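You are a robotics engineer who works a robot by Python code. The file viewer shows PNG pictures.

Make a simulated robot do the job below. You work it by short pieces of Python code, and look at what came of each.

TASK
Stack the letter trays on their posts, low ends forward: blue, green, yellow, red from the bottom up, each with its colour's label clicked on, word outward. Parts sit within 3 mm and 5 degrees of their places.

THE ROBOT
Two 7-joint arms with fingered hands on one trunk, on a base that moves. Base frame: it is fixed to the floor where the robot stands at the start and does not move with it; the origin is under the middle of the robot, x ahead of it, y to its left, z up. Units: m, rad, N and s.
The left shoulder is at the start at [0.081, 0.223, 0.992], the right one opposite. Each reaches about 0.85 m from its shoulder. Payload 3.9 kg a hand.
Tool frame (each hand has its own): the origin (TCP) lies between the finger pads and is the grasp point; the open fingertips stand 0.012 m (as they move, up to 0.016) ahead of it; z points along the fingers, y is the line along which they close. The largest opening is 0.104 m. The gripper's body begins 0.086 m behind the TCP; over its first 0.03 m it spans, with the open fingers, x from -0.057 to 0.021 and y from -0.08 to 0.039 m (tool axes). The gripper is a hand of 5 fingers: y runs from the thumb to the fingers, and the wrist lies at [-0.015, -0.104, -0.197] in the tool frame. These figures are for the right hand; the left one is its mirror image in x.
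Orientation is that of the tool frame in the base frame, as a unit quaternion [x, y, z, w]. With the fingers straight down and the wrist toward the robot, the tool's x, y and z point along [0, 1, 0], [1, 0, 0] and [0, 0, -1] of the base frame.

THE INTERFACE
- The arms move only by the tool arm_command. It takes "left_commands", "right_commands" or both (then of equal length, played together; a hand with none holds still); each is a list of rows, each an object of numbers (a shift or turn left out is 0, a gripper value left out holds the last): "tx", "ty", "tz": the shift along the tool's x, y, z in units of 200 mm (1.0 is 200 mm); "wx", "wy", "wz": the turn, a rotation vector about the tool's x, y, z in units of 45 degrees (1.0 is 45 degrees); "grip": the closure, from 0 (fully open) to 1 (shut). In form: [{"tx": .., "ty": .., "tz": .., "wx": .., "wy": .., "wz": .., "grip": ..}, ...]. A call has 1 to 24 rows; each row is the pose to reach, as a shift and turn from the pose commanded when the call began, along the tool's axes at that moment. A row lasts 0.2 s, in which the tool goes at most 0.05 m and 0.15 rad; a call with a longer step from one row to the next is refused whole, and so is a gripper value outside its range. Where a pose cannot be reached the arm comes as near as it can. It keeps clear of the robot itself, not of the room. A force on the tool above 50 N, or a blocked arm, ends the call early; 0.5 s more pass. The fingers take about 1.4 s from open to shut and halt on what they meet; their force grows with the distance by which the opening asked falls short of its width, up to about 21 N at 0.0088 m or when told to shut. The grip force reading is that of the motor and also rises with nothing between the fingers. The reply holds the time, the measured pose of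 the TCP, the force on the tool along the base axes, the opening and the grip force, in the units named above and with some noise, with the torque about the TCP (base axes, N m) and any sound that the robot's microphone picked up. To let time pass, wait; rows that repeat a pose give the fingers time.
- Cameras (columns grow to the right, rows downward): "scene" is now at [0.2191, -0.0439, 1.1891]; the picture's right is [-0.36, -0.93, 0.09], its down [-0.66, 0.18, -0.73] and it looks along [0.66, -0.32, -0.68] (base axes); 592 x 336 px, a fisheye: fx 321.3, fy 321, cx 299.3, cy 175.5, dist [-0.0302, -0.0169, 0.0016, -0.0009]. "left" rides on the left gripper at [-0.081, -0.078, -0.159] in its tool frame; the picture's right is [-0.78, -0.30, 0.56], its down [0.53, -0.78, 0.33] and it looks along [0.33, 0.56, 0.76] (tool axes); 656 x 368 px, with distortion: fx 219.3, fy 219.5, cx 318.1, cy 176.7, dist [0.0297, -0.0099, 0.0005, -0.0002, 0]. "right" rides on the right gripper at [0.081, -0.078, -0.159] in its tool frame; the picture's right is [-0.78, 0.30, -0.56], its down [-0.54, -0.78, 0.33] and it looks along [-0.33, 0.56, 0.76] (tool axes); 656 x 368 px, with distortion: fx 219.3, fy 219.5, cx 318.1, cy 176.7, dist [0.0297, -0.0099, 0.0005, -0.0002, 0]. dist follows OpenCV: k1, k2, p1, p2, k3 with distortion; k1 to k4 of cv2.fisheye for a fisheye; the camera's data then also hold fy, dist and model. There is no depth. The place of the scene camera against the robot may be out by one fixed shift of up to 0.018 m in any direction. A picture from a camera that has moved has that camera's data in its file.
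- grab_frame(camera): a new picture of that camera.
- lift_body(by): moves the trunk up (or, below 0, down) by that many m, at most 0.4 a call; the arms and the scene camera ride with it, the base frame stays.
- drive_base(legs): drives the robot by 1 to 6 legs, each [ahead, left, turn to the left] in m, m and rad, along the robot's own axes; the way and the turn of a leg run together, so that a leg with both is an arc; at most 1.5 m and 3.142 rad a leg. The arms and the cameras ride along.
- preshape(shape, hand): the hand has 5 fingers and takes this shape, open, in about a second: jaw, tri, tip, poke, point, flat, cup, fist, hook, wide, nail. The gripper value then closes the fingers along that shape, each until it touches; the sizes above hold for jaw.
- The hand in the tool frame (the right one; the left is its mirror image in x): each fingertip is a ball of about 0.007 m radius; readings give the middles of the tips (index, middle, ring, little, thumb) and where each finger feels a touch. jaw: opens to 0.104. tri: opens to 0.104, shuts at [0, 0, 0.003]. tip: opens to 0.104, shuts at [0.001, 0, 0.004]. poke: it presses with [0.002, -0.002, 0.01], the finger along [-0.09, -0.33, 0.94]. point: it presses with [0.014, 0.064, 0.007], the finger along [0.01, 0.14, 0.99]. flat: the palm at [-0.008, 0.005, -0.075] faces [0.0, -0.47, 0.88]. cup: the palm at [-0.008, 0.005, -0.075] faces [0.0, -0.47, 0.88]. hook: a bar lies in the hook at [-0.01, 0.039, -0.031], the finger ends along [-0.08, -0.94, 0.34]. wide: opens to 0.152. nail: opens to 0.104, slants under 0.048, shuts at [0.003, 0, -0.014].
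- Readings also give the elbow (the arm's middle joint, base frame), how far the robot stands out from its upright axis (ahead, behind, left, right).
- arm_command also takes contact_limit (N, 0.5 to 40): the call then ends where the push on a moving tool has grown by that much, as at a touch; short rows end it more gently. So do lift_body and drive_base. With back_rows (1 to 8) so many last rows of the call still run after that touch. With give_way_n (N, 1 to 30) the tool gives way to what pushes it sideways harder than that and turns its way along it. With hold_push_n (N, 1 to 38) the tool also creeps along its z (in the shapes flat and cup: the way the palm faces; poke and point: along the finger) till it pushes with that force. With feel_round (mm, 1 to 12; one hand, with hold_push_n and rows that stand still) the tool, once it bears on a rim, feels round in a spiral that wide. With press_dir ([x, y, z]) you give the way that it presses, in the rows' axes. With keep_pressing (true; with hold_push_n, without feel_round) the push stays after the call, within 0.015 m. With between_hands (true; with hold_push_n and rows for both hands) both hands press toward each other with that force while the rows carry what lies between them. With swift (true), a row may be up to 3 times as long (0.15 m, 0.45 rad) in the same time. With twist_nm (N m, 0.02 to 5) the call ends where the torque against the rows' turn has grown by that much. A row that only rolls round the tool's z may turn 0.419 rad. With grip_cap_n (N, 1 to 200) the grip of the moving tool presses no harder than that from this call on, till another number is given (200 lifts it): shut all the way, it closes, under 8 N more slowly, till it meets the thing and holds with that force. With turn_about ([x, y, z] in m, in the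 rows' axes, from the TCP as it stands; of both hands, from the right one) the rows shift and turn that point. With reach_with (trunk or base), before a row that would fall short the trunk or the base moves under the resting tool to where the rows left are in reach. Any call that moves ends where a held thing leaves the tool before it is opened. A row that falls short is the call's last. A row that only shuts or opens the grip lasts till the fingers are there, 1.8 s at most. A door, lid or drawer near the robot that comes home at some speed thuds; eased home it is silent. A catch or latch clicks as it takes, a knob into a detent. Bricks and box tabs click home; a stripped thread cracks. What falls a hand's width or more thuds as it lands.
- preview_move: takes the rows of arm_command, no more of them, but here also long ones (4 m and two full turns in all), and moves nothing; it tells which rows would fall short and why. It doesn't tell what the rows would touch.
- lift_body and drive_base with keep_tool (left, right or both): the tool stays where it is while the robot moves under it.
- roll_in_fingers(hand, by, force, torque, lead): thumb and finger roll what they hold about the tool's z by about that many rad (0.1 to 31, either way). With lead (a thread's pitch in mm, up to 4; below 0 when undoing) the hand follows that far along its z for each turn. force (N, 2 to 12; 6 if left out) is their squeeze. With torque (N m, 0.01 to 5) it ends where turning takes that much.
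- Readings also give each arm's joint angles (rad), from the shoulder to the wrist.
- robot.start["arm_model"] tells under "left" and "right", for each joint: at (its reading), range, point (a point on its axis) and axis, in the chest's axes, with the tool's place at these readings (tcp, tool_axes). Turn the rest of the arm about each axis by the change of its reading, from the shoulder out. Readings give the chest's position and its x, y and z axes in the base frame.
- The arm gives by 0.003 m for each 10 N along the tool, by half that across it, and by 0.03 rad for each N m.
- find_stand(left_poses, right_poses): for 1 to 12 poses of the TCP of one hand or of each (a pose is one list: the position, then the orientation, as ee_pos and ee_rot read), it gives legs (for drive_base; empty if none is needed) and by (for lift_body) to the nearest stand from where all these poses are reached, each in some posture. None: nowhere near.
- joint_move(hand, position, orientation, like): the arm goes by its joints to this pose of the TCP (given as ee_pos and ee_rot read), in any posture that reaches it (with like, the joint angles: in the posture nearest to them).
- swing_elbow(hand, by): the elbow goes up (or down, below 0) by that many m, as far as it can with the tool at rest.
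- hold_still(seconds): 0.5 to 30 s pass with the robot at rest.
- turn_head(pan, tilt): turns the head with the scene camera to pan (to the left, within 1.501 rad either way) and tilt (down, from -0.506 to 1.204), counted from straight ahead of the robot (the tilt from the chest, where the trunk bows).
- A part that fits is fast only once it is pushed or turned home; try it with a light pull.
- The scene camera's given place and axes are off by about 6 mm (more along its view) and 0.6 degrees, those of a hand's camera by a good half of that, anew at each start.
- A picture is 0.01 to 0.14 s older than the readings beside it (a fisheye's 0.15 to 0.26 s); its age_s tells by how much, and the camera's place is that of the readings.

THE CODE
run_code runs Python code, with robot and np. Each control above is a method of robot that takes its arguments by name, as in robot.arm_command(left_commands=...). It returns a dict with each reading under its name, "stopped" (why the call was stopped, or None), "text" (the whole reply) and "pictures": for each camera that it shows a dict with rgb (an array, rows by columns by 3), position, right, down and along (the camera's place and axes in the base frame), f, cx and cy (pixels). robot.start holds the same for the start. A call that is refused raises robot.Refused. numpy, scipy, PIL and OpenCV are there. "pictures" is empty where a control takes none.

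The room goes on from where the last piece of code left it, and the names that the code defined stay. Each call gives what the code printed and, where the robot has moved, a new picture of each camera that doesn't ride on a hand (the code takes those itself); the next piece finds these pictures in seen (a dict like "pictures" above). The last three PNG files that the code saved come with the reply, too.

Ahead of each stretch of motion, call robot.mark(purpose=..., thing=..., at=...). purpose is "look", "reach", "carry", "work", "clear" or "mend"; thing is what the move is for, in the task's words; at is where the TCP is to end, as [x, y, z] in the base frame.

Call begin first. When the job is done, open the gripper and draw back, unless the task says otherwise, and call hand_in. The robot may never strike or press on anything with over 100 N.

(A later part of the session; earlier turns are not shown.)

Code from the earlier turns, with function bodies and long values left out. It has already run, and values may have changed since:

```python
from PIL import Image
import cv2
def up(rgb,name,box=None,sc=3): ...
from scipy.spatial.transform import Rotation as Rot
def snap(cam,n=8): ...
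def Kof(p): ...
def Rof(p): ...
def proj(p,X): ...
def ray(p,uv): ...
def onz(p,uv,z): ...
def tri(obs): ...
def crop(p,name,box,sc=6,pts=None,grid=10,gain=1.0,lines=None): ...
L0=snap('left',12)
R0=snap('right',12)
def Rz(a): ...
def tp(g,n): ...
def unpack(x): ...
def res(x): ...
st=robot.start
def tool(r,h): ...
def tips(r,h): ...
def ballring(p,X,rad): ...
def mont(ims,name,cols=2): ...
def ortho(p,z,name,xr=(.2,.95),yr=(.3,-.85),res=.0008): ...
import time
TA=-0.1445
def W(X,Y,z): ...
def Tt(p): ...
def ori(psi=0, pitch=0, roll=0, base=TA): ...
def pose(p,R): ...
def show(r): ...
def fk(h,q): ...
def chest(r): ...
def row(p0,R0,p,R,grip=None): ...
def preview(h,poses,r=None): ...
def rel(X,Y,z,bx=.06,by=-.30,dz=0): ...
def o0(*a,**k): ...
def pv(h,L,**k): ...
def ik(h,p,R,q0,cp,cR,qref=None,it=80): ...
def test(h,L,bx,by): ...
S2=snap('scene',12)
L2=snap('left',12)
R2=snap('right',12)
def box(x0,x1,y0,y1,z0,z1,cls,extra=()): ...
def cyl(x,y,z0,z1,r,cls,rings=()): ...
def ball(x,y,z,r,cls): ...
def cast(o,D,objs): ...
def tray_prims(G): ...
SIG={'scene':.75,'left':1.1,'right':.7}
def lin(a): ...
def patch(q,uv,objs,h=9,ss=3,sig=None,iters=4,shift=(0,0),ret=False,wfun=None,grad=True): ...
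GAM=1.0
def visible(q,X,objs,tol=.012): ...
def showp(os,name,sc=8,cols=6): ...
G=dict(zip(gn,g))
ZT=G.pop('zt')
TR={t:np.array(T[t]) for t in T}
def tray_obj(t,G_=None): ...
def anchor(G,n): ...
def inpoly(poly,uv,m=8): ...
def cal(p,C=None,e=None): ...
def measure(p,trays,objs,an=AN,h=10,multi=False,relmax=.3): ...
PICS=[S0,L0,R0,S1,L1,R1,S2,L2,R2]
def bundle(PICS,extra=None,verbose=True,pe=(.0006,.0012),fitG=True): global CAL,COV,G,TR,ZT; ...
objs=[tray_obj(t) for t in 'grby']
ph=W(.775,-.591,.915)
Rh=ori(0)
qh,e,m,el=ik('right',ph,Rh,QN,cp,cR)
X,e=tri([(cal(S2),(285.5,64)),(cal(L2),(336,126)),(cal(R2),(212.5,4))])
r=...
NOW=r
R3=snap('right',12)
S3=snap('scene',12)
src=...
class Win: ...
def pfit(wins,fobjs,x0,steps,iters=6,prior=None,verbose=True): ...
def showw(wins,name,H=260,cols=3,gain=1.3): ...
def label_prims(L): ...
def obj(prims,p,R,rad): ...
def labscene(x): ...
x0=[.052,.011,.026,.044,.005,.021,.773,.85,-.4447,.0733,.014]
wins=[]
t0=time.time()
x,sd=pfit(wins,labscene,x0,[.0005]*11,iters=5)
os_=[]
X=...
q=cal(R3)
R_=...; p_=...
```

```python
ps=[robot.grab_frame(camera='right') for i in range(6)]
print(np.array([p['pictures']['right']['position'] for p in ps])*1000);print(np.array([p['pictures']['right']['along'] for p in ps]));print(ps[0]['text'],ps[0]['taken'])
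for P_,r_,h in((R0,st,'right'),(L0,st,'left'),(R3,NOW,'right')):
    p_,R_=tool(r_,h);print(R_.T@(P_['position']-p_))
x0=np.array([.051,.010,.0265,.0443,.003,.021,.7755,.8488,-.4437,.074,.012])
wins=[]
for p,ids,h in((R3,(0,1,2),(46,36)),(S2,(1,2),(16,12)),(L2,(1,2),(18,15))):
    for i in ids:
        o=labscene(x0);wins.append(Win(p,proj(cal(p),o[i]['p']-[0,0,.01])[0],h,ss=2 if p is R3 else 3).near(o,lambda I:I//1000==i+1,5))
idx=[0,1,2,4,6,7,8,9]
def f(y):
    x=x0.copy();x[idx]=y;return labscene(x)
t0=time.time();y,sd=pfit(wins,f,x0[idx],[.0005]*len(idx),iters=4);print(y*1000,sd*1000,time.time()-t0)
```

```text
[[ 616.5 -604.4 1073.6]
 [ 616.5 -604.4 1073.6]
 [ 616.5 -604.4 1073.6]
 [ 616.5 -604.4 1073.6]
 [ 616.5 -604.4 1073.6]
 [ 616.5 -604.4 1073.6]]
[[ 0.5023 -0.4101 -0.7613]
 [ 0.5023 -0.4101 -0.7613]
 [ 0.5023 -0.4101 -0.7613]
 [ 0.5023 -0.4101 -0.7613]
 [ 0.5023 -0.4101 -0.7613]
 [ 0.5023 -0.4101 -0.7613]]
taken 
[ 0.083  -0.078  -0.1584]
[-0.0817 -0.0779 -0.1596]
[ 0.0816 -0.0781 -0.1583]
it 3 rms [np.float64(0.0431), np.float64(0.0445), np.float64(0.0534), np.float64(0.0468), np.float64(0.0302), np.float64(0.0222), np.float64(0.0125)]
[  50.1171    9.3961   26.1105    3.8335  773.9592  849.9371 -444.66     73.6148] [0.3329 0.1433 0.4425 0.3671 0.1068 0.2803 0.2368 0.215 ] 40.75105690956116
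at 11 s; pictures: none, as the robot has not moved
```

```python
src=r'''
from scipy.spatial.transform import Slerp
CMD={}
def sync(h): CMD[h]=tool(NOW,h)
def path(p0,R0,wps,step=.035,rstep=.11,blend=.03,nmin=2,n=None):
    """flowing path through waypoints [(p,R)], eased at both ends; returns poses and fractions"""
    P=[np.array(p0)]+[np.array(w[0],float) for w in wps];Rs=Rot.from_matrix([R0]+[w[1] for w in wps])
    L=[max(np.linalg.norm(P[i+1]-P[i])/step,(Rs[i].inv()*Rs[i+1]).magnitude()/rstep,1e-3) for i in range(len(wps))]
    s=np.r_[0,np.cumsum(L)];u=np.linspace(0,s[-1],400);X=np.stack([np.interp(u,s,[p[k] for p in P]) for k in range(3)],1);sl=Slerp(s,Rs)
    Q=sl(np.clip(u,0,s[-1])).as_quat()
    for i in range(1,len(Q)):
        if Q[i]@Q[i-1]<0:Q[i]*=-1
    if len(wps)>1 and blend>0:
        k=int(max(1,min(blend/step,min(L[0],L[-1])*.9)/s[-1]*400));ker=np.hanning(2*k+3);ker/=ker.sum();k+=1
        sm=lambda A:np.stack([np.convolve(np.r_[2*a[0]-a[k:0:-1],a,2*a[-1]-a[-2:-k-2:-1]],ker,'valid') for a in A.T],1)
        X=sm(X);Q=sm(Q)
    n=n or int(max(nmin,np.ceil(s[-1]+(1.5 if s[-1]>1 else 0))))
    v=np.minimum(1,np.minimum((np.arange(n)+1)/2.,(n-np.arange(n))/2.6));f=np.cumsum(v)/v.sum()
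    out=[(np.array([np.interp(x*s[-1],u,X[:,k]) for k in range(3)]),Rot.from_quat([np.interp(x*s[-1],u,Q[:,k]) for k in range(4)]).as_matrix()) for x in f]
    out[-1]=(P[-1],np.array(wps[-1][1]));return out,f
GR={'left':0.,'right':0.}
def brief(r,h):
    p,R=tool(r,h);e=Rot.from_matrix(R@ori(0).T).as_rotvec()
    print(h,'t',r['clock'],'T',(Tt(p)*1000).round(1),'rot',np.degrees(Tt(e)).round(1),'F',Tt(r[h+'_wrist_force']).round(1),'M',Tt(r[h+'_wrist_torque']).round(2),'w',r[h+'_width'],'gf',r[h+'_gripper_force'],'elb',Tt(r[h+'_elbow']).round(2),'stop',r['stopped'])
    known=('clock','left_ee','right_ee','left_wrist','right_wrist','left_width','right_width','left_gripper','right_gripper','left_shape','right_shape','left_fingertips','right_fingertips','left_joint','right_joint','left_elbow','right_elbow','trunk travel','robot x','stands out','chest ','head pan')
    for l in r['text'].split('\n'):
        if not l.startswith(known): print('   >',l)
def mk(h,wps,grip=None,gwin=(0,1),hold=0,**pk):
    p0,R0=CMD[h];ps,f=path(p0,R0,wps,**pk);rows=[]
    for (p,R),x in zip(ps,f):
        g=None if grip is None else GR[h]+(grip-GR[h])*np.clip((x-gwin[0])/(gwin[1]-gwin[0]),0,1)
        rows.append(row(p0,R0,p,R,g))
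    return rows+[dict(rows[-1]) for i in range(hold)]
LOG=[]
def go(h,wps,grip=None,gwin=(0,1),hold=0,opt={},check=True,**pk):
    global NOW
    rows=mk(h,wps,grip,gwin,hold,**pk)
    if check:
        t=robot.preview_move(**{h+'_commands':rows})['text']
        if not t.startswith('every row is in reach'): print('PREVIEW',t[:420]);raise RuntimeError('not in reach')
    r=robot.arm_command(**{h+'_commands':rows},**opt);NOW=r;LOG.append(r)
    if grip is not None: GR[h]=grip
    if r['stopped'] or 'hold_push_n' in opt or 'give_way_n' in opt: sync(h)
    else: CMD[h]=(np.array(wps[-1][0],float),np.array(wps[-1][1]))
    brief(r,h);return r
def grip(h,g,n=1,**opt):
    global NOW
    r=robot.arm_command(**{h+'_commands':[dict(grip=float(g))]*n},**opt);NOW=r;GR[h]=g;LOG.append(r);brief(r,h);print('   tips',r[h+'_fingertips']);return r
def mark(purpose,thing,p): robot.mark(purpose=purpose,thing=thing,at=[round(float(v),4) for v in p])
def shot(cam,n=8):
    p=snap(cam,n);p['hd']=NOW['robot x, y, heading'][2];p['now']=NOW;return p
cnt=[0]
def nm():
    cnt[0]+=1;return 'v%03d.png'%cnt[0]
'''
exec(src);open('lib4.py','w').write(src)
LB=dict(w=.0501,t=.0095,h=.0261,sw=.044,s0=.004,s1=.021);LY={'g':-.4447,'r':-.5183,'b':-.5919,'y':-.6655};LX=.774;LZ=.8497
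CMD['right']=(ph,Rh);sync('left')
pg=W(LX,LY['b'],.8445)
mark('reach','blue label',pg)
r=go('right',[(pg,ori(0))],grip=.62,gwin=(0,.6),step=.02)
print(r['right_fingertips'])
R4=shot('right');S4=shot('scene')
q=cal(R4);crop(R4,nm(),(220,150,400,320),7,lines=[ballring(q,X,.007) for X in tips(NOW,'right')[[0,1,4]]],gain=1.3)
crop(S4,nm(),(340,50,450,140),10,lines=[ballring(cal(S4),X,.007) for X in tips(NOW,'right')[[0,1,4]]],gain=1.3)
```

```text
right t 12.4 T [ 772.4 -592.3  843.4] rot [0. 0. 0.] F [0.2 0.4 0.2] M [-0.04  0.01  0.01] w 0.0366 gf 0.1 elb [ 0.38 -0.66  0.97] stop None
   > right joints allow a turn about the tool's z of: [1.396, -0.873]
[[0.0088, 0.0245, 0.0039], [-0.0088, 0.0265, 0.0033], [-0.0248, -0.0069, -0.0558], [-0.0369, -0.0074, -0.0623], [-0.0003, -0.0253, 0.0035]]
at 12 s; pictures: scene, v001.png, v002.png
```

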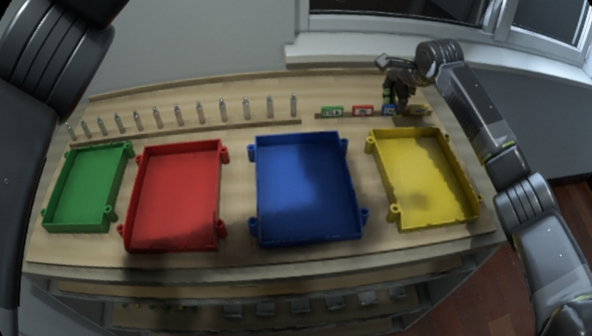

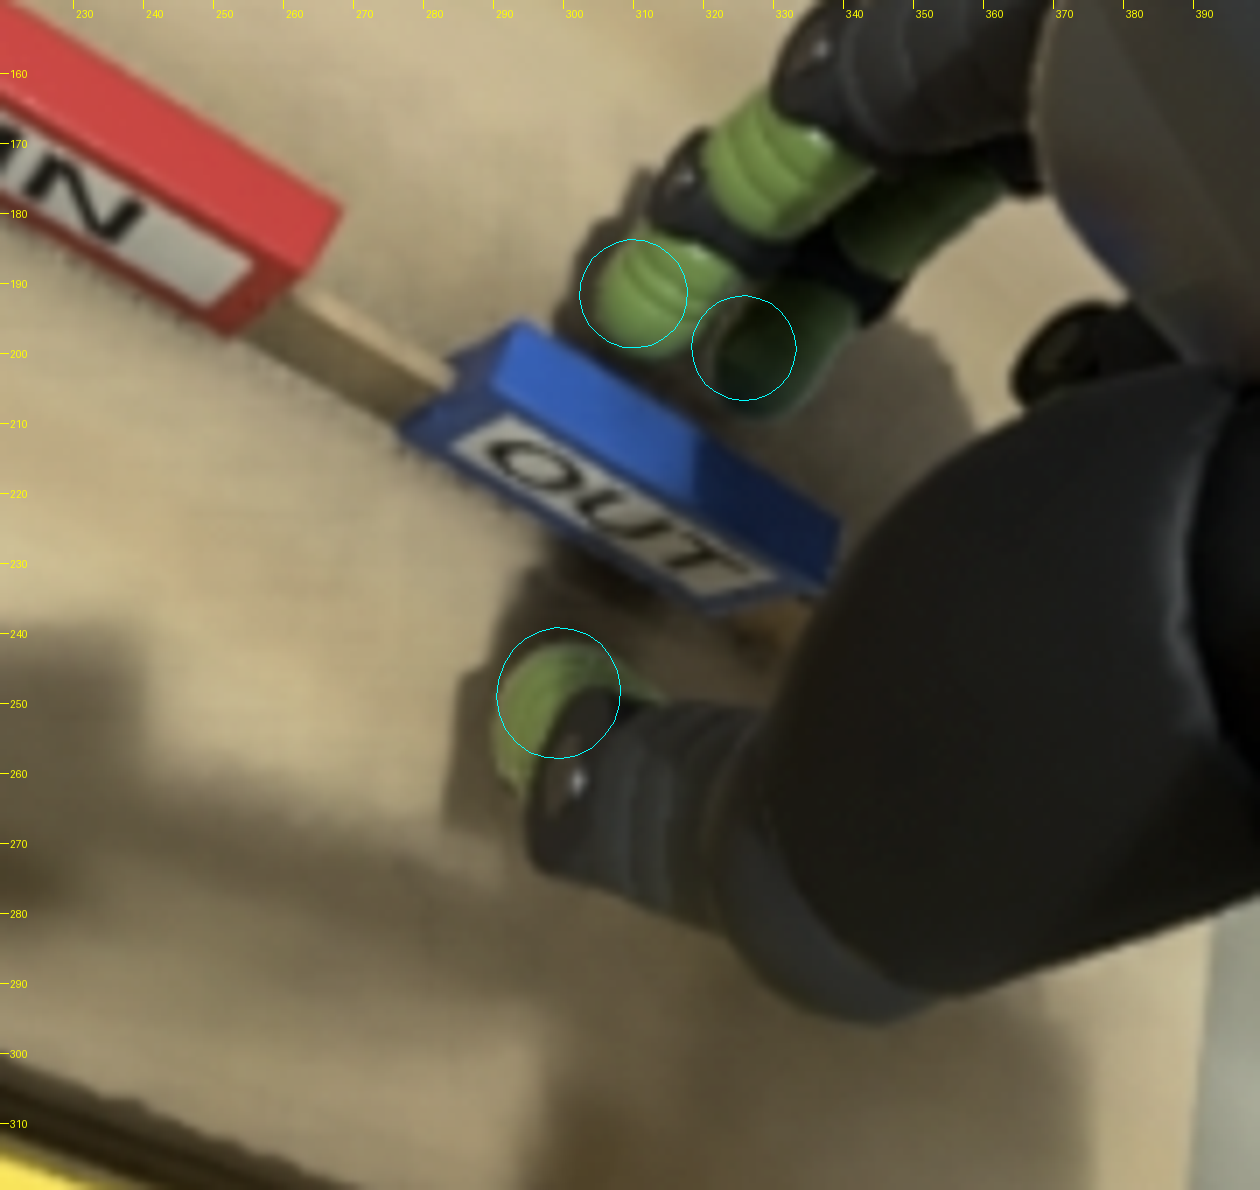

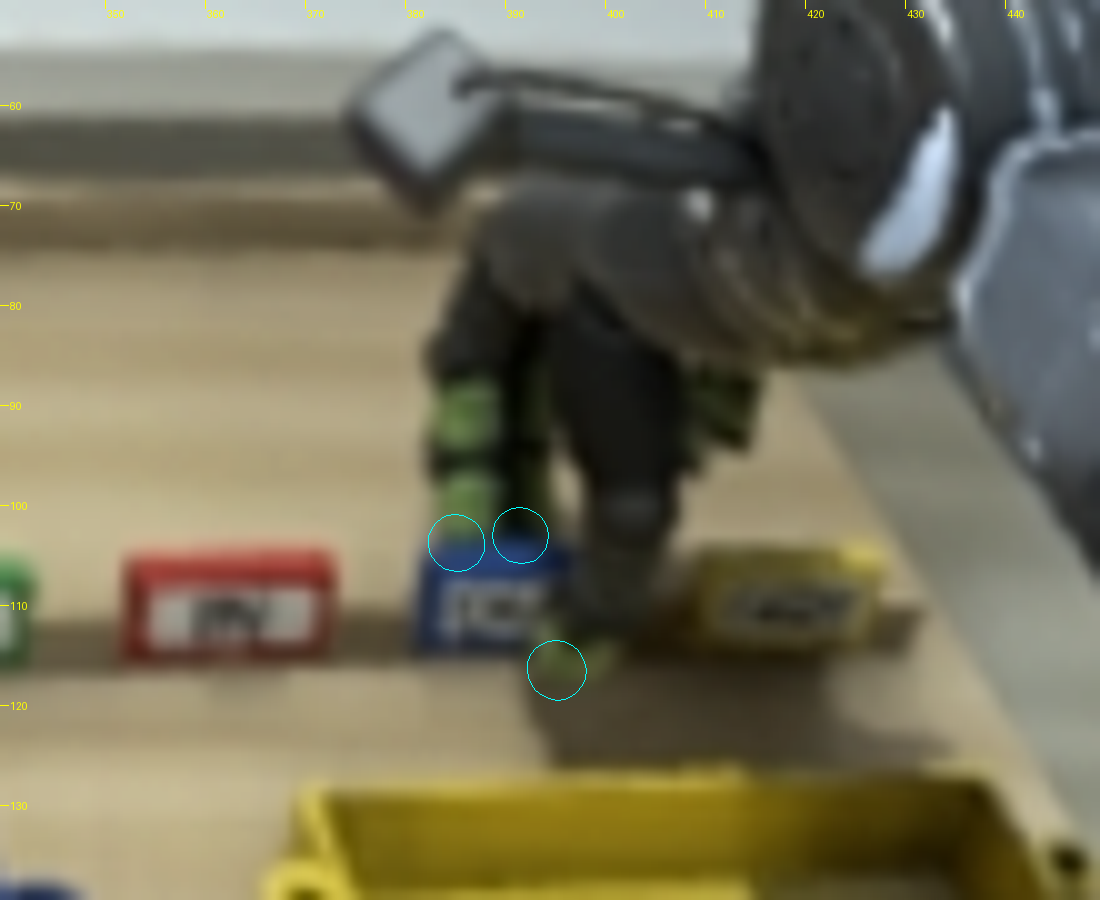

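```python
src=r'''
CAMT={'right':(np.array([.0816,-.0781,-.1585]),np.array([[-0.7775,-0.5344,-0.3315],[0.2967,-0.7765,0.5558],[-0.5545,0.3338,0.7623]]))}
def handmask(p,thr=.2):
    a=p['f32']/255;mx=a.max(2);mn=a.min(2)
    dark=(mx<thr)&((mx-mn)<.05)
    return dark
def fit_label(p,pos,R,h=(46,40),free=(0,1,3,5),mask=None,name=None,extra=()):
    """pose of a label (origin: middle of its top) ; x = shift along its own axes, turn about them"""
    P=label_prims(LB);free=list(free)
    def f(y):
        x=np.zeros(6);x[free]=y;return [obj(P,pos+R@x[:3],R@Rot.from_rotvec(x[3:]).as_matrix(),.05)]+list(extra)
    ps=p if isinstance(p,list) else [p];ms=mask if isinstance(mask,list) else [mask]*len(ps)
    wins=[Win(a,proj(cal(a),pos-R[:,2]*.01)[0],h if a['cam']=='right' else (22,18),ss=2 if a['cam']=='right' else 3,mask=m).near(f(np.zeros(len(free))),lambda I:I//1000==1,7 if a['cam']=='right' else 4) for a,m in zip(ps,ms)]
    st_=np.array([.0005]*3+[.015]*3)[free]
    y,sd=pfit(wins,f,np.zeros(len(free)),st_,iters=7,prior=(np.zeros(len(free)),st_*8));o=f(y)[0]
    if name: showw(wins,name,H=420,cols=2)
    print('label shift',(y*1000).round(1),'sd',(sd*1000).round(1));return o['p'],o['R']
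def polymask(*polys):
    def m(u,v):
        M=np.zeros((368,656),np.uint8)
        for P in polys: cv2.fillPoly(M,[np.array(P,np.int32)],1)
        return 1.-M[v,u]
    return m
'''
exec(src);open('lib5.py','w').write(src)
lp,lR=fit_label(R4,W(LX,LY['b'],LZ),Rz(TA),free=(0,1,4,5),mask=polymask([(345,205),(336,235),(329,250),(400,250),(400,200)]),name=nm())
p_,R_=tool(NOW,'right');print('label top in table',Tt(lp),'in tool',R_.T@(lp-p_))
r=grip('right',1.0)
```

```text
it 1 rms [np.float64(0.0639)]
label shift [  0.9  -1.2  10.2 -10.2] sd [ 0.3  0.4 15.5 12. ]
label top in table [ 0.7749 -0.5931  0.8497] in tool [-0.0008  0.0025 -0.0063]
right t 14.8 T [ 772.6 -591.8  843.9] rot [0.  0.  0.1] F [1.8 0.5 1.2] M [-0.01 -0.    0.03] w 0.0114 gf 21.1 elb [ 0.37 -0.66  0.97] stop None
   > left_mean force: [0.04, -0.05, 0.04]
   > right_mean force: [1.16, -0.51, 0.07]
   > right_touch: [[0.0093, 0.011, 0.0026], [-0.0087, 0.0109, 0.0026], -, -, [0.0002, 0.002, 0.0013]]
   > right joints allow a turn about the tool's z of: [1.396, -0.873]
   tips [[0.0093, 0.016, 0.0036], [-0.009, 0.0155, 0.0034], [-0.0249, -0.0065, -0.061], [-0.0357, -0.0073, -0.067], [-0.0001, -0.0034, 0.0012]]
at 15 s; pictures: scene, v003.png
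```

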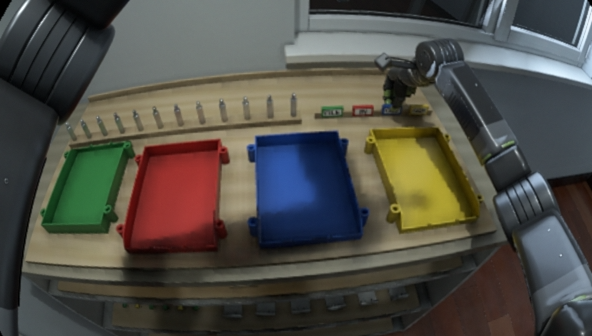

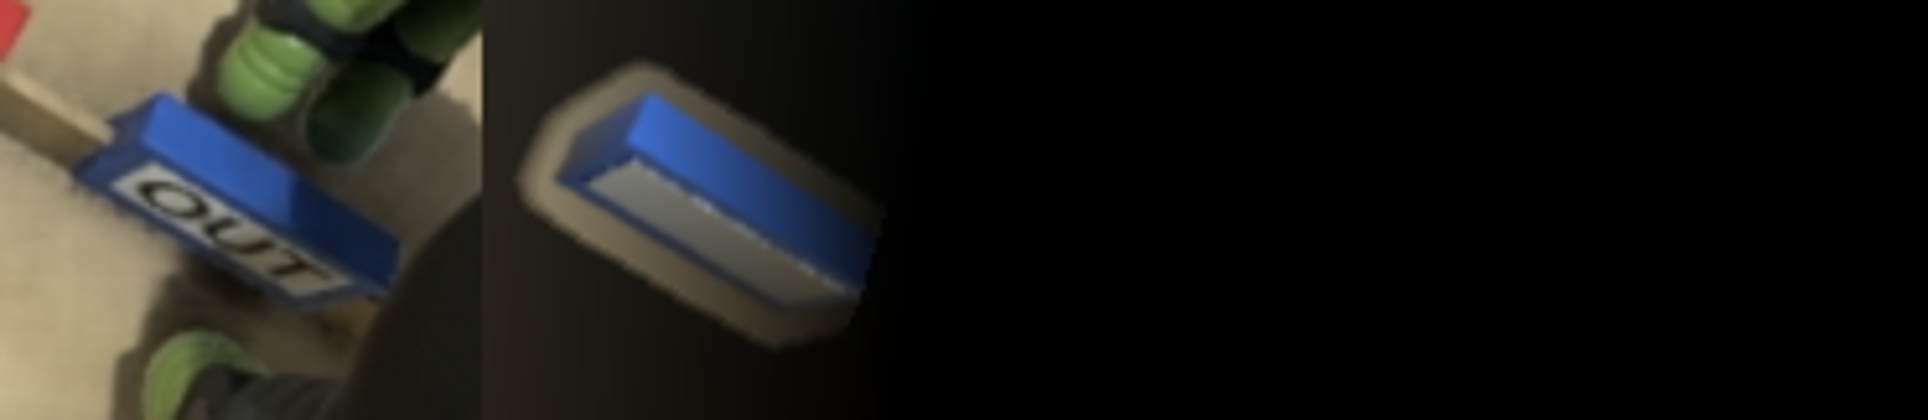

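```python
R5=shot('right');TOUCH=[('right',R5,NOW)]
p0=CMD['right'][0]
lipX=Tt([*TR['b'][:2],0])[0]+G['xf']+.0015;print('lip',lipX)
tgt=W(lipX-.0025,-.3556+.0008,.8445+.032)
mark('carry','blue label',tgt-[0,0,.028])
r=go('right',[(p0+[0,0,.035],ori(0)),(p0+W(-.03,.02,.065),ori(0)),(tgt+W(.03,-.02,.03),ori(0)),(tgt,ori(0))],step=.032,blend=.02)
print(r['right_fingertips'],r['right_joint angles'])
R6=shot('right');S6=shot('scene');L6=shot('left')
up(R6['rgb'],nm(),sc=2.5)
mont([crop(R5,None,(250,170,370,270),7,gain=1.3),crop(R6,None,(250,170,370,270),7,gain=1.3)],nm())
up(L6['rgb'],nm(),sc=2)
```

```text
lip 0.4576033974126997
right t 18.4 T [ 454.6 -355.5  876.3] rot [-0.1 -0.3  0. ] F [-0.  -0.6  0. ] M [ 0.01  0.   -0.01] w 0.0108 gf 21.1 elb [ 0.38 -0.65  0.97] stop None
   > right_touch: [[0.0082, 0.0103, 0.003], [-0.0093, 0.0096, 0.0031], -, -, [0.0001, 0.0005, 0.0023]]
   > right joints allow a turn about the tool's z of: [1.222, -4.538]
[[0.0076, 0.0156, 0.0031], [-0.0082, 0.0149, 0.0025], [-0.0251, -0.0038, -0.0659], [-0.0365, -0.0058, -0.0696], [0.0, -0.0042, 0.0006]] [1.178, 0.51, -1.222, 2.382, 0.627, -1.967, 1.48]
at 18 s; pictures: scene, v004.png, v005.png, v006.png
```

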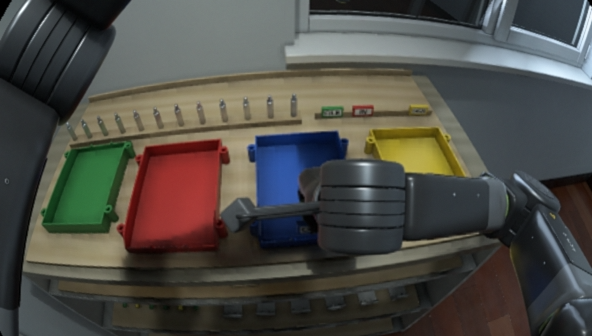

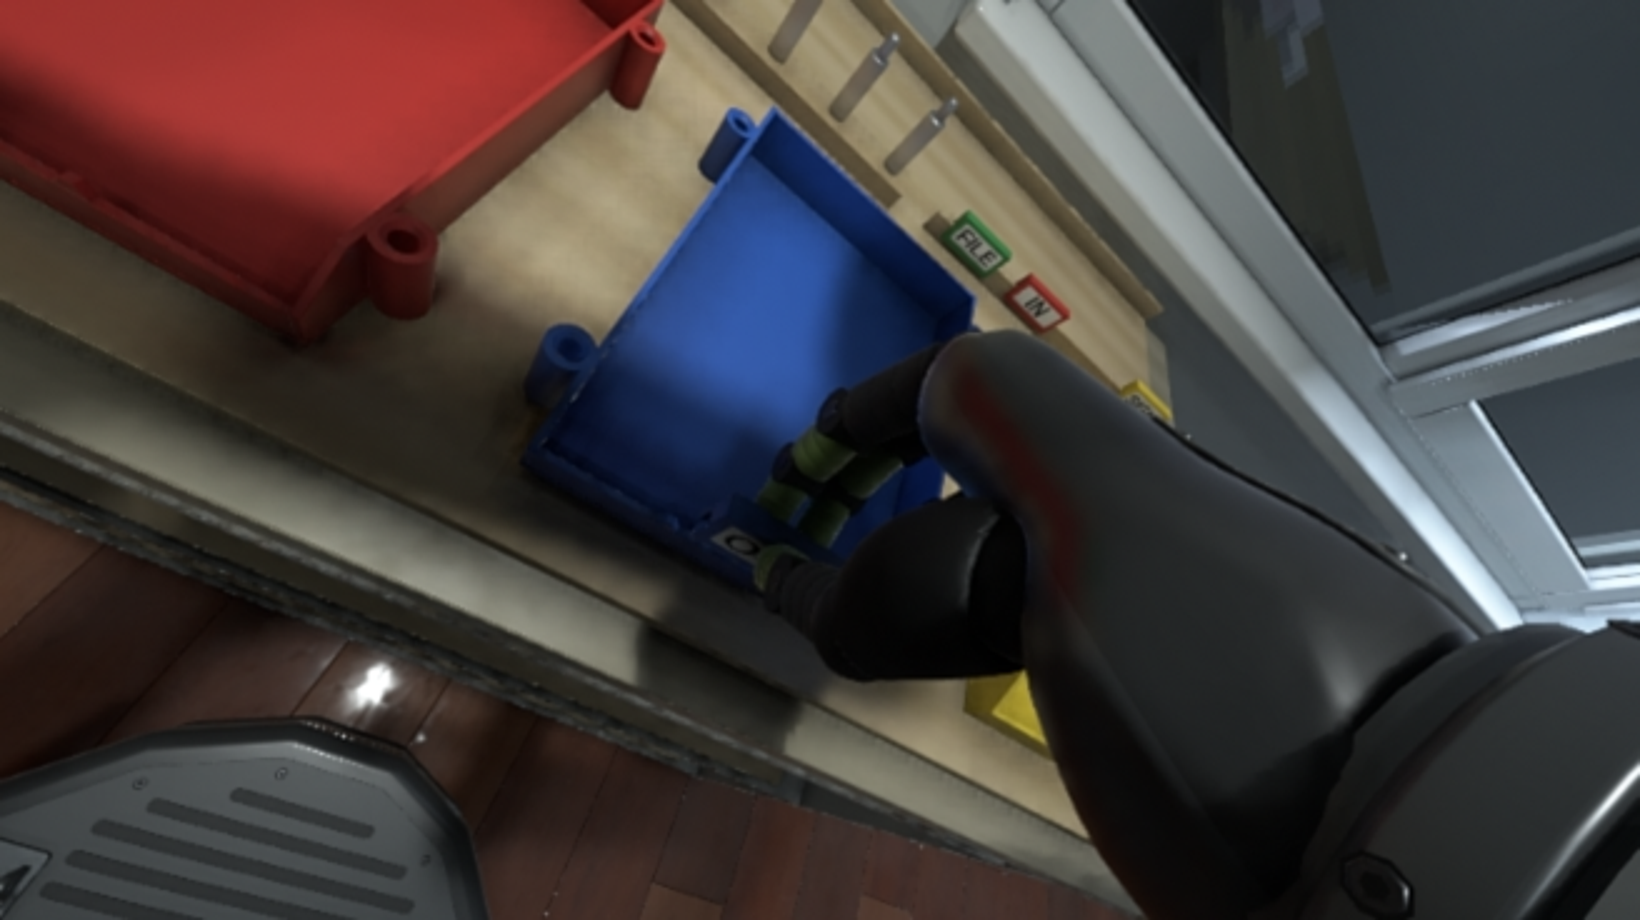

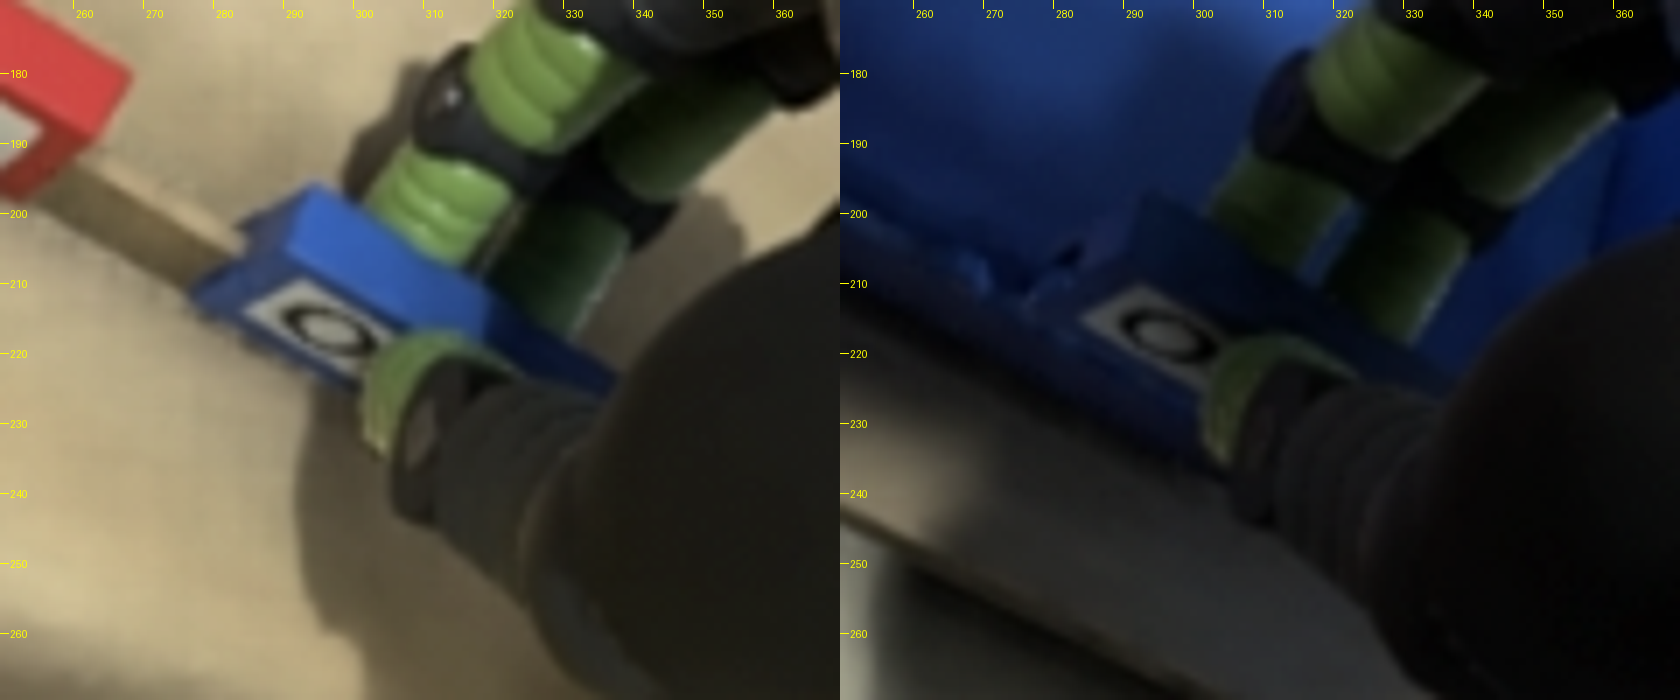

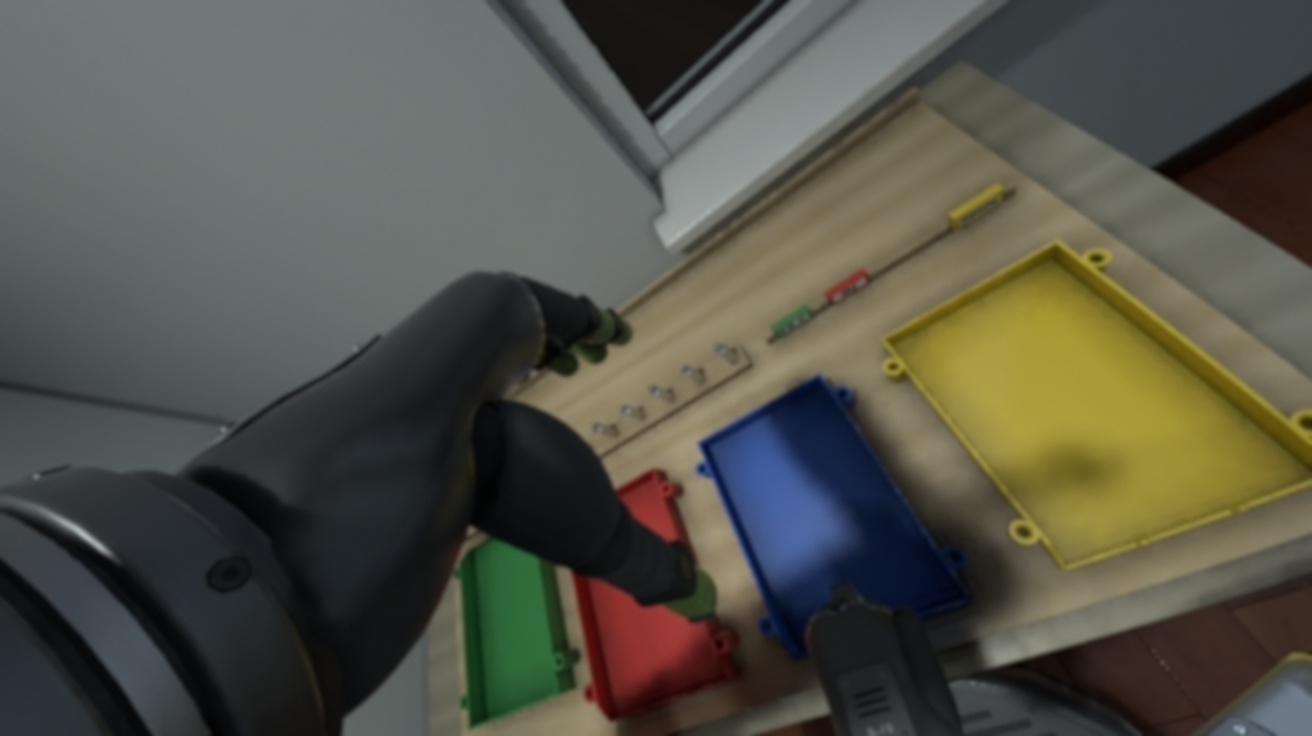

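```python
objs=[tray_obj(t) for t in 'grby']
R6['m']=measure(R6,'rb',objs,multi=True,h=16,relmax=.4);print([(m[0],m[1],m[4].round(2),round(m[5],2)) for m in R6['m']])
PICS.append(R6);bundle(PICS)
def gam(p,g=.55): 
    q=dict(p);q['rgb']=(255*(p['f32']/255)**g).astype(np.uint8);return q
def boxlines(q,p,R,x0,x1,y0,y1,z0,z1):
    c=np.array([[x,y,z] for x in(x0,x1) for y in(y0,y1) for z in(z0,z1)])@R.T+p
    return [proj(q,np.linspace(c[a],c[b],8)) for a,b in((0,1),(2,3),(4,5),(6,7),(0,2),(1,3),(4,6),(5,7),(0,4),(1,5),(2,6),(3,7))]
R6b=shot('right',24)
crop(gam(R6b),nm(),(255,185,315,235),22,gain=1.5)
crop(gam(R6b),nm(),(0,50,150,150),10,gain=1.2)
crop(R4,nm(),(255,180,315,230),22,gain=1.2)
```

```text
[('r', 'BR', array([0.43, 0.37]), np.float64(0.17)), ('r', 'FR', array([0.71, 1.55]), np.float64(0.27)), ('r', 'frb', array([-0.72,  3.49]), np.float64(0.31)), ('b', 'BL', array([0.49, 0.45]), np.float64(0.18)), ('b', 'FL', array([0.52, 0.79]), np.float64(0.15)), ('b', 'brt', array([0.9 , 0.08]), np.float64(0.33))]
rms 0.6366048953119416
{'left': array([-4.2,  3. , -3.1,  2.4,  0.9, -2.6]), 'right': array([ 1.8,  0.4,  5.2,  1.1,  3.4, -3.2]), 'scene': array([ 4.1,  1.1, -4.6, -3.7, 10.2,  4.6, -5.9, -1.5, -6.6])}
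sd [1.7 1.7 1.7 1.5 1.4 1.4 1.7 1.7 1.7 1.2 1.1 1.2 2.9 3.  2.8 1.1 1.3 1.1 2.7 3.  3.6]
{'sx': 84.76, 'sy': 91.73, 'hs': 32.94, 'wy': 84.65, 'xf': -117.62, 'xb': 117.58, 'hw': 33.67, 'hf': 16.38, 't': 3.0, 'tf': 3.0, 'ro': 9.0, 'ri': 4.5, 'xs': -97.0, 'ny': 29.0, 'nw': 6.0, 'nh': 2.0} ZT 0.8221 [0.1 0.1 0.2 0.1 0.2 0.2 0.2 1.8]
b [ 0.5731 -0.3554] 0.03 [1.7 1.7 1.3]
g [0.6155 0.107 ] 179.99 [1.9 1.8 1.6]
r [ 0.5729 -0.1161] 0.03 [1.8 1.7 1.3]
y [ 0.5732 -0.5944] 0.04 [1.7 1.7 1.4]
[[ 0.  -0.   0.2 -0.5 -0.3 -0.1]
 [-0.   0.  -0.1  0.5  0.6  0.8]
 [ 0.6  0.1 -0.1  0.   1.2  0.1]
 [-0.2  0.1 -0.4  0.1  0.2 -0.3]
 [ 0.1  0.4 -0.1 -1.1  0.  -0.9]
 [ 0.3 -0.6 -0.2  0.8 -0.   0.2]
 [ 0.2 -0.1  0.1  0.3  0.3  0.5]
 [-0.3 -0.2  0.   0.7 -0.6  0. ]
 [ 0.  -0.1  0.4  0.6  0.2 -1.4]
 [-0.5  1.2  0.1 -0.9 -0.3  0.3]
 [-0.3 -0.5  0.1 -0.4 -0.8  0.7]]
at 18 s; pictures: v007.png, v008.png, v009.png
```

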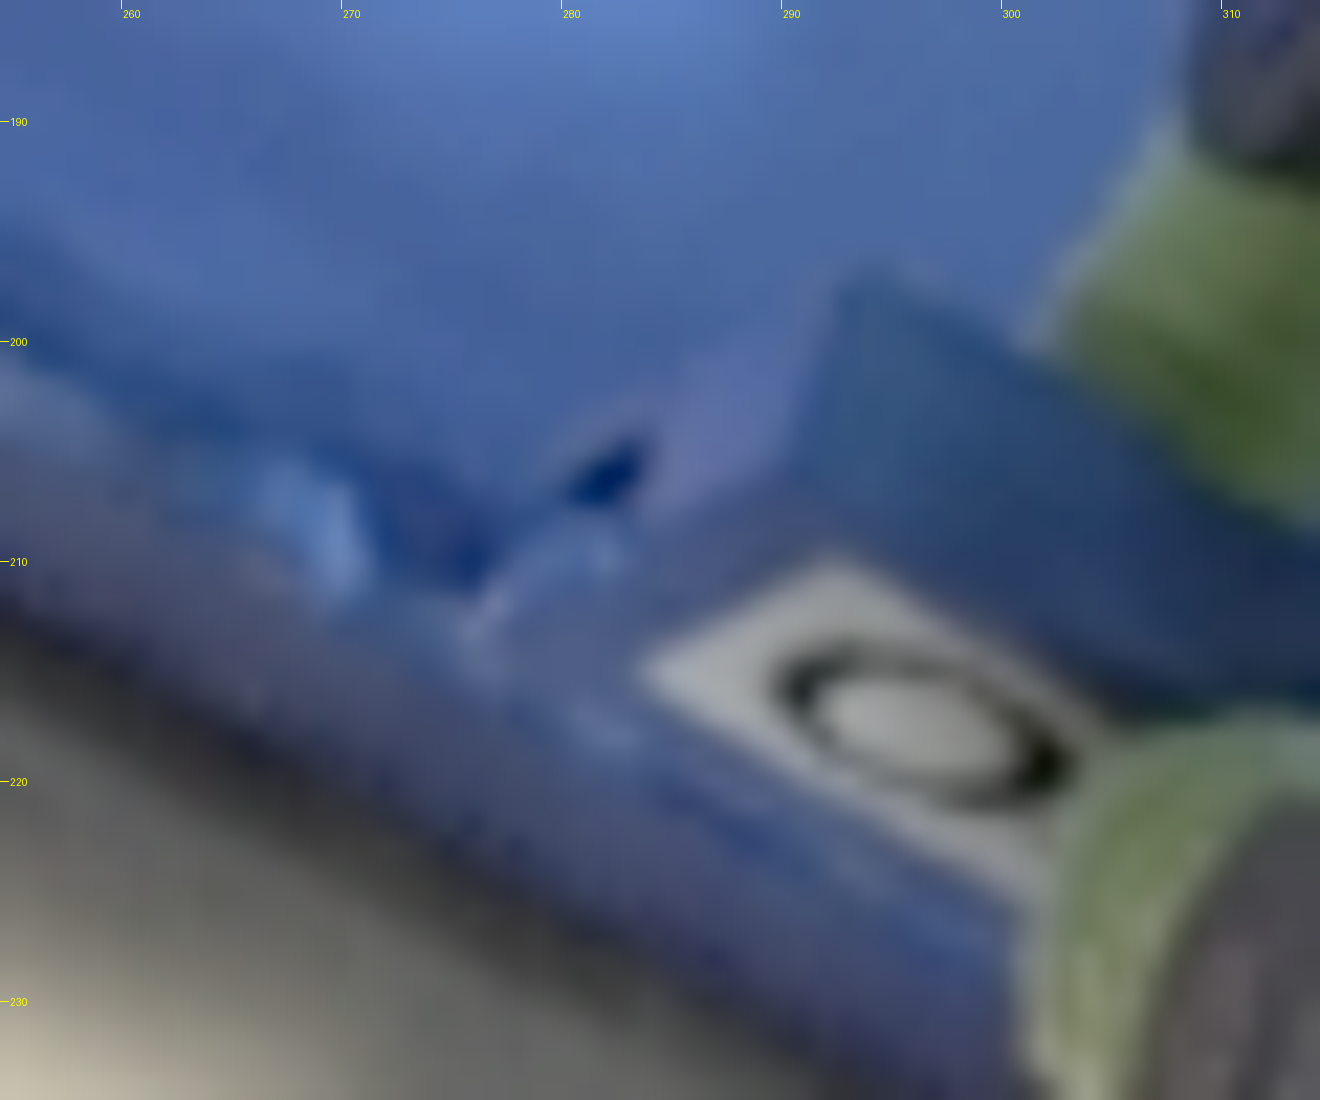

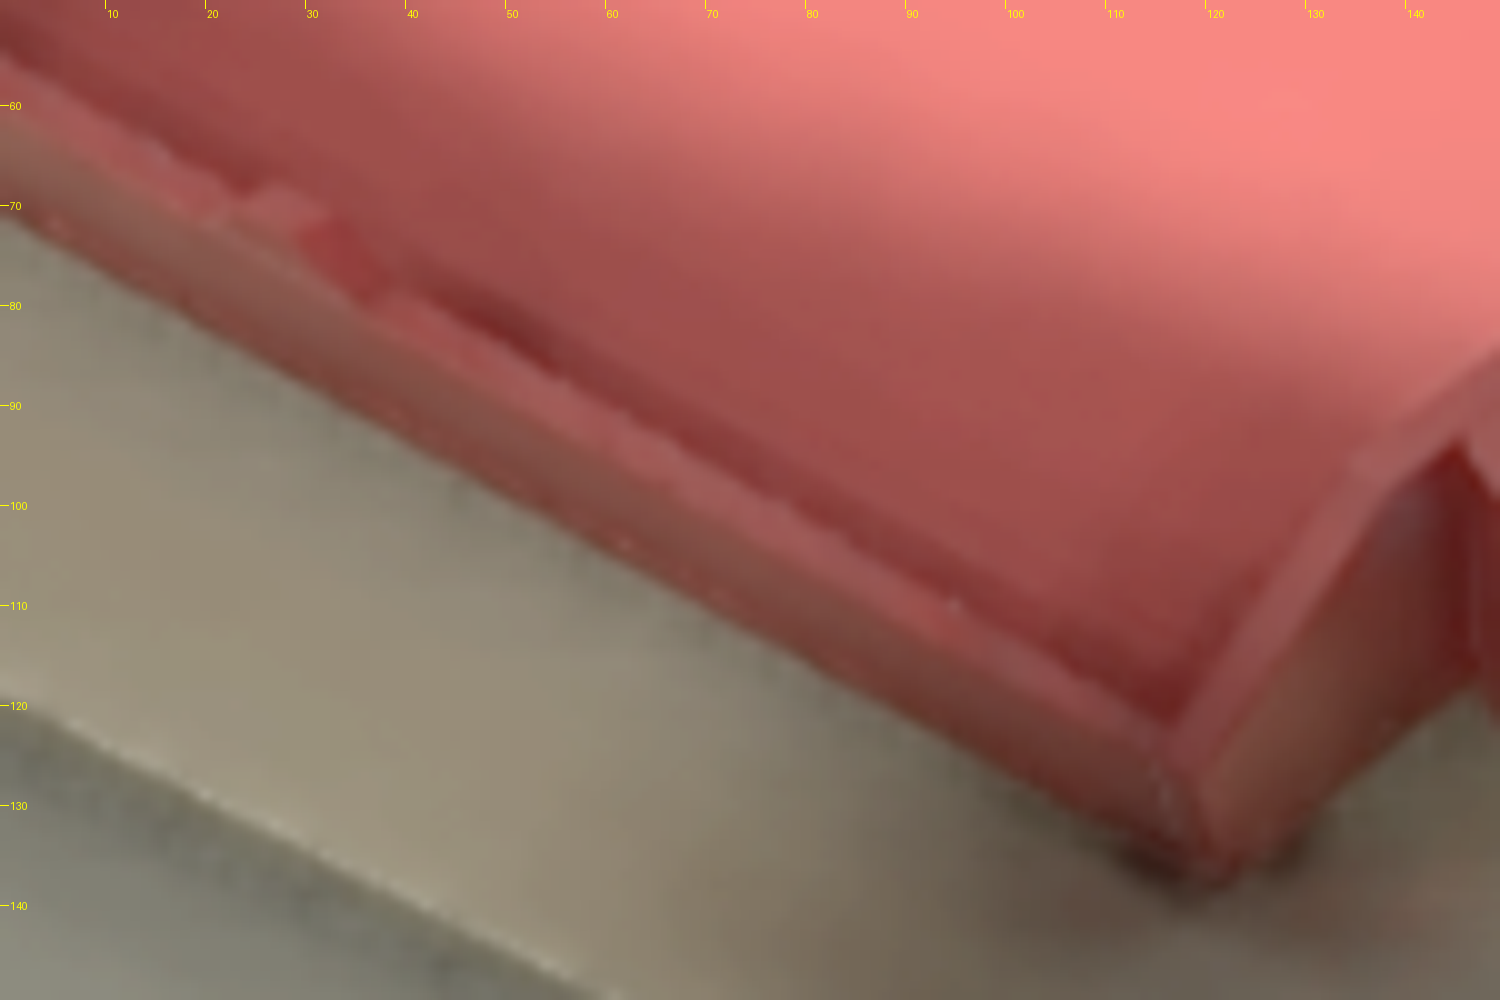

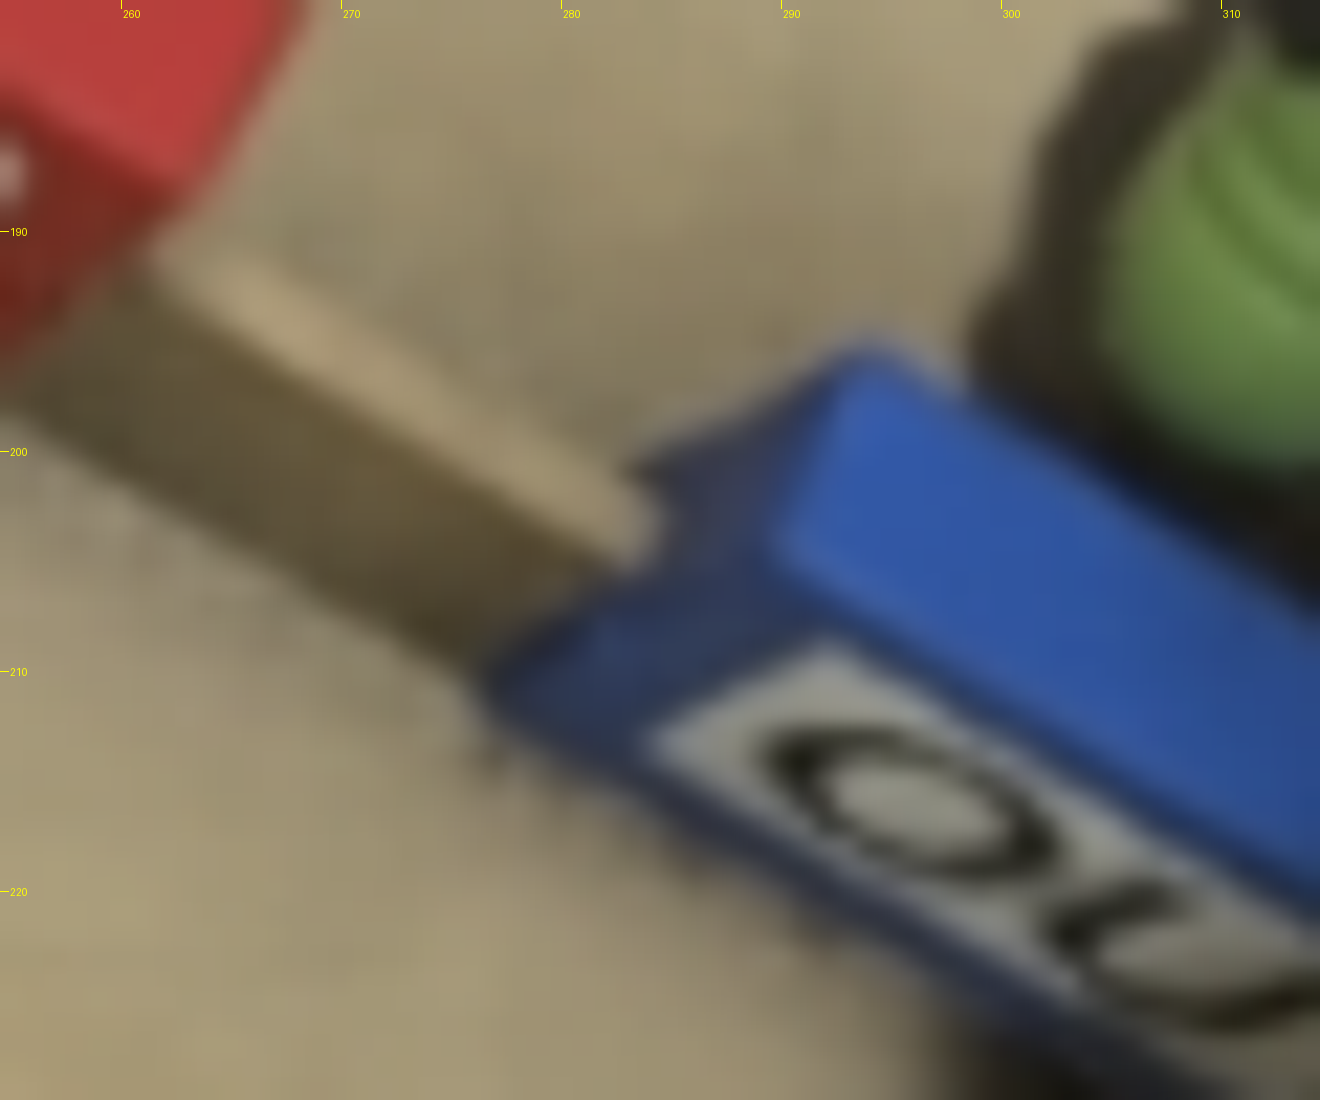

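```python
def relz(p,uv,z):
    q=cal(p);return (Tt((onz(q,uv,z)-q['position']).T).T*1000).round(2)
print('rail front foot',relz(R4,[(255.5,198.7),(265,204.3),(275,210)],ZT))
print('rail top front',relz(R4,[(261.5,191.5),(282.5,205)],ZT+.0155),'back',relz(R4,[(266,190.5),(283,201)],ZT+.0155))
print('lip front foot',relz(R6,[(255,212.3),(267,219.5),(280,227.5)],ZT))
print('cam z',cal(R4)['position'],cal(R6)['position'])
dz=cal(R6)['position'][2]-cal(R4)['position'][2]
print('sticker R4',relz(R4,[(283.8,213.2),(292.2,209.0),(294,195.2)],LZ-.021)[0],relz(R4,[(292.2,209.0)],LZ-.004),relz(R4,[(294,195.2)],LZ))
print('sticker R6',relz(R6,[(283.6,215.0)],LZ-.021+dz),relz(R6,[(292.4,210.0)],LZ-.004+dz),relz(R6,[(294,196.5)],LZ+dz))
q=cal(R6);ob=tray_obj('b')
print('model lip front, centre',(Tt(ob['p']+ob['R']@[G['xf'],0,0]-q['position'])*1000))
print('label fit rel cam R4',Tt(lp-cal(R4)['position'])*1000)
print('nub ramp foot blue',Tt(onz(q,[(269.5,211.5)],ZT+.0164)[0])-Tt(ob['p']))
print('nub red',Tt(onz(q,[(35.5,80),(20.5,71.5)],ZT+.0164).T).T-Tt(tray_obj('r')['p']))
L=boxlines(q,ob['p'],ob['R'],G['xf'],G['xf']+.003,-G['wy'],G['wy'],0,G['hf'])
crop(gam(R6b),nm(),(200,120,320,240),11,gain=1.4,lines=L)
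```

```text
rail front foot [[  73.69  -31.53 -177.45]
 [  73.61  -40.97 -177.45]
 [  73.68  -51.2  -177.45]]
rail top front [[  74.98  -30.18 -161.95]
 [  74.26  -50.68 -161.95]] back [[  77.74  -32.97 -161.95]
 [  77.57  -49.63 -161.95]]
lip front foot [[  75.29  -43.49 -209.9 ]
 [  74.75  -57.53 -209.9 ]
 [  73.97  -73.52 -209.9 ]]
cam z [ 0.6167 -0.6098  0.9995] [ 0.3354 -0.329   1.032 ]
sticker R4 [  72.41  -57.59 -170.81] [[  71.86  -56.89 -153.81]] [[  81.09  -52.22 -149.81]]
sticker R6 [[  71.26  -58.32 -170.81]] [[  71.52  -57.64 -153.81]] [[  80.44  -52.95 -149.81]]
model lip front, centre [  76.1219  -78.1744 -209.9046]
label fit rel cam R4 [  76.8259  -78.47   -149.807 ]
nub ramp foot blue [-0.117   0.0262  0.0164]
nub red [[-0.1168 -0.0336  0.0164]
 [-0.1169 -0.0253  0.0164]]
at 18 s; pictures: v010.png
```

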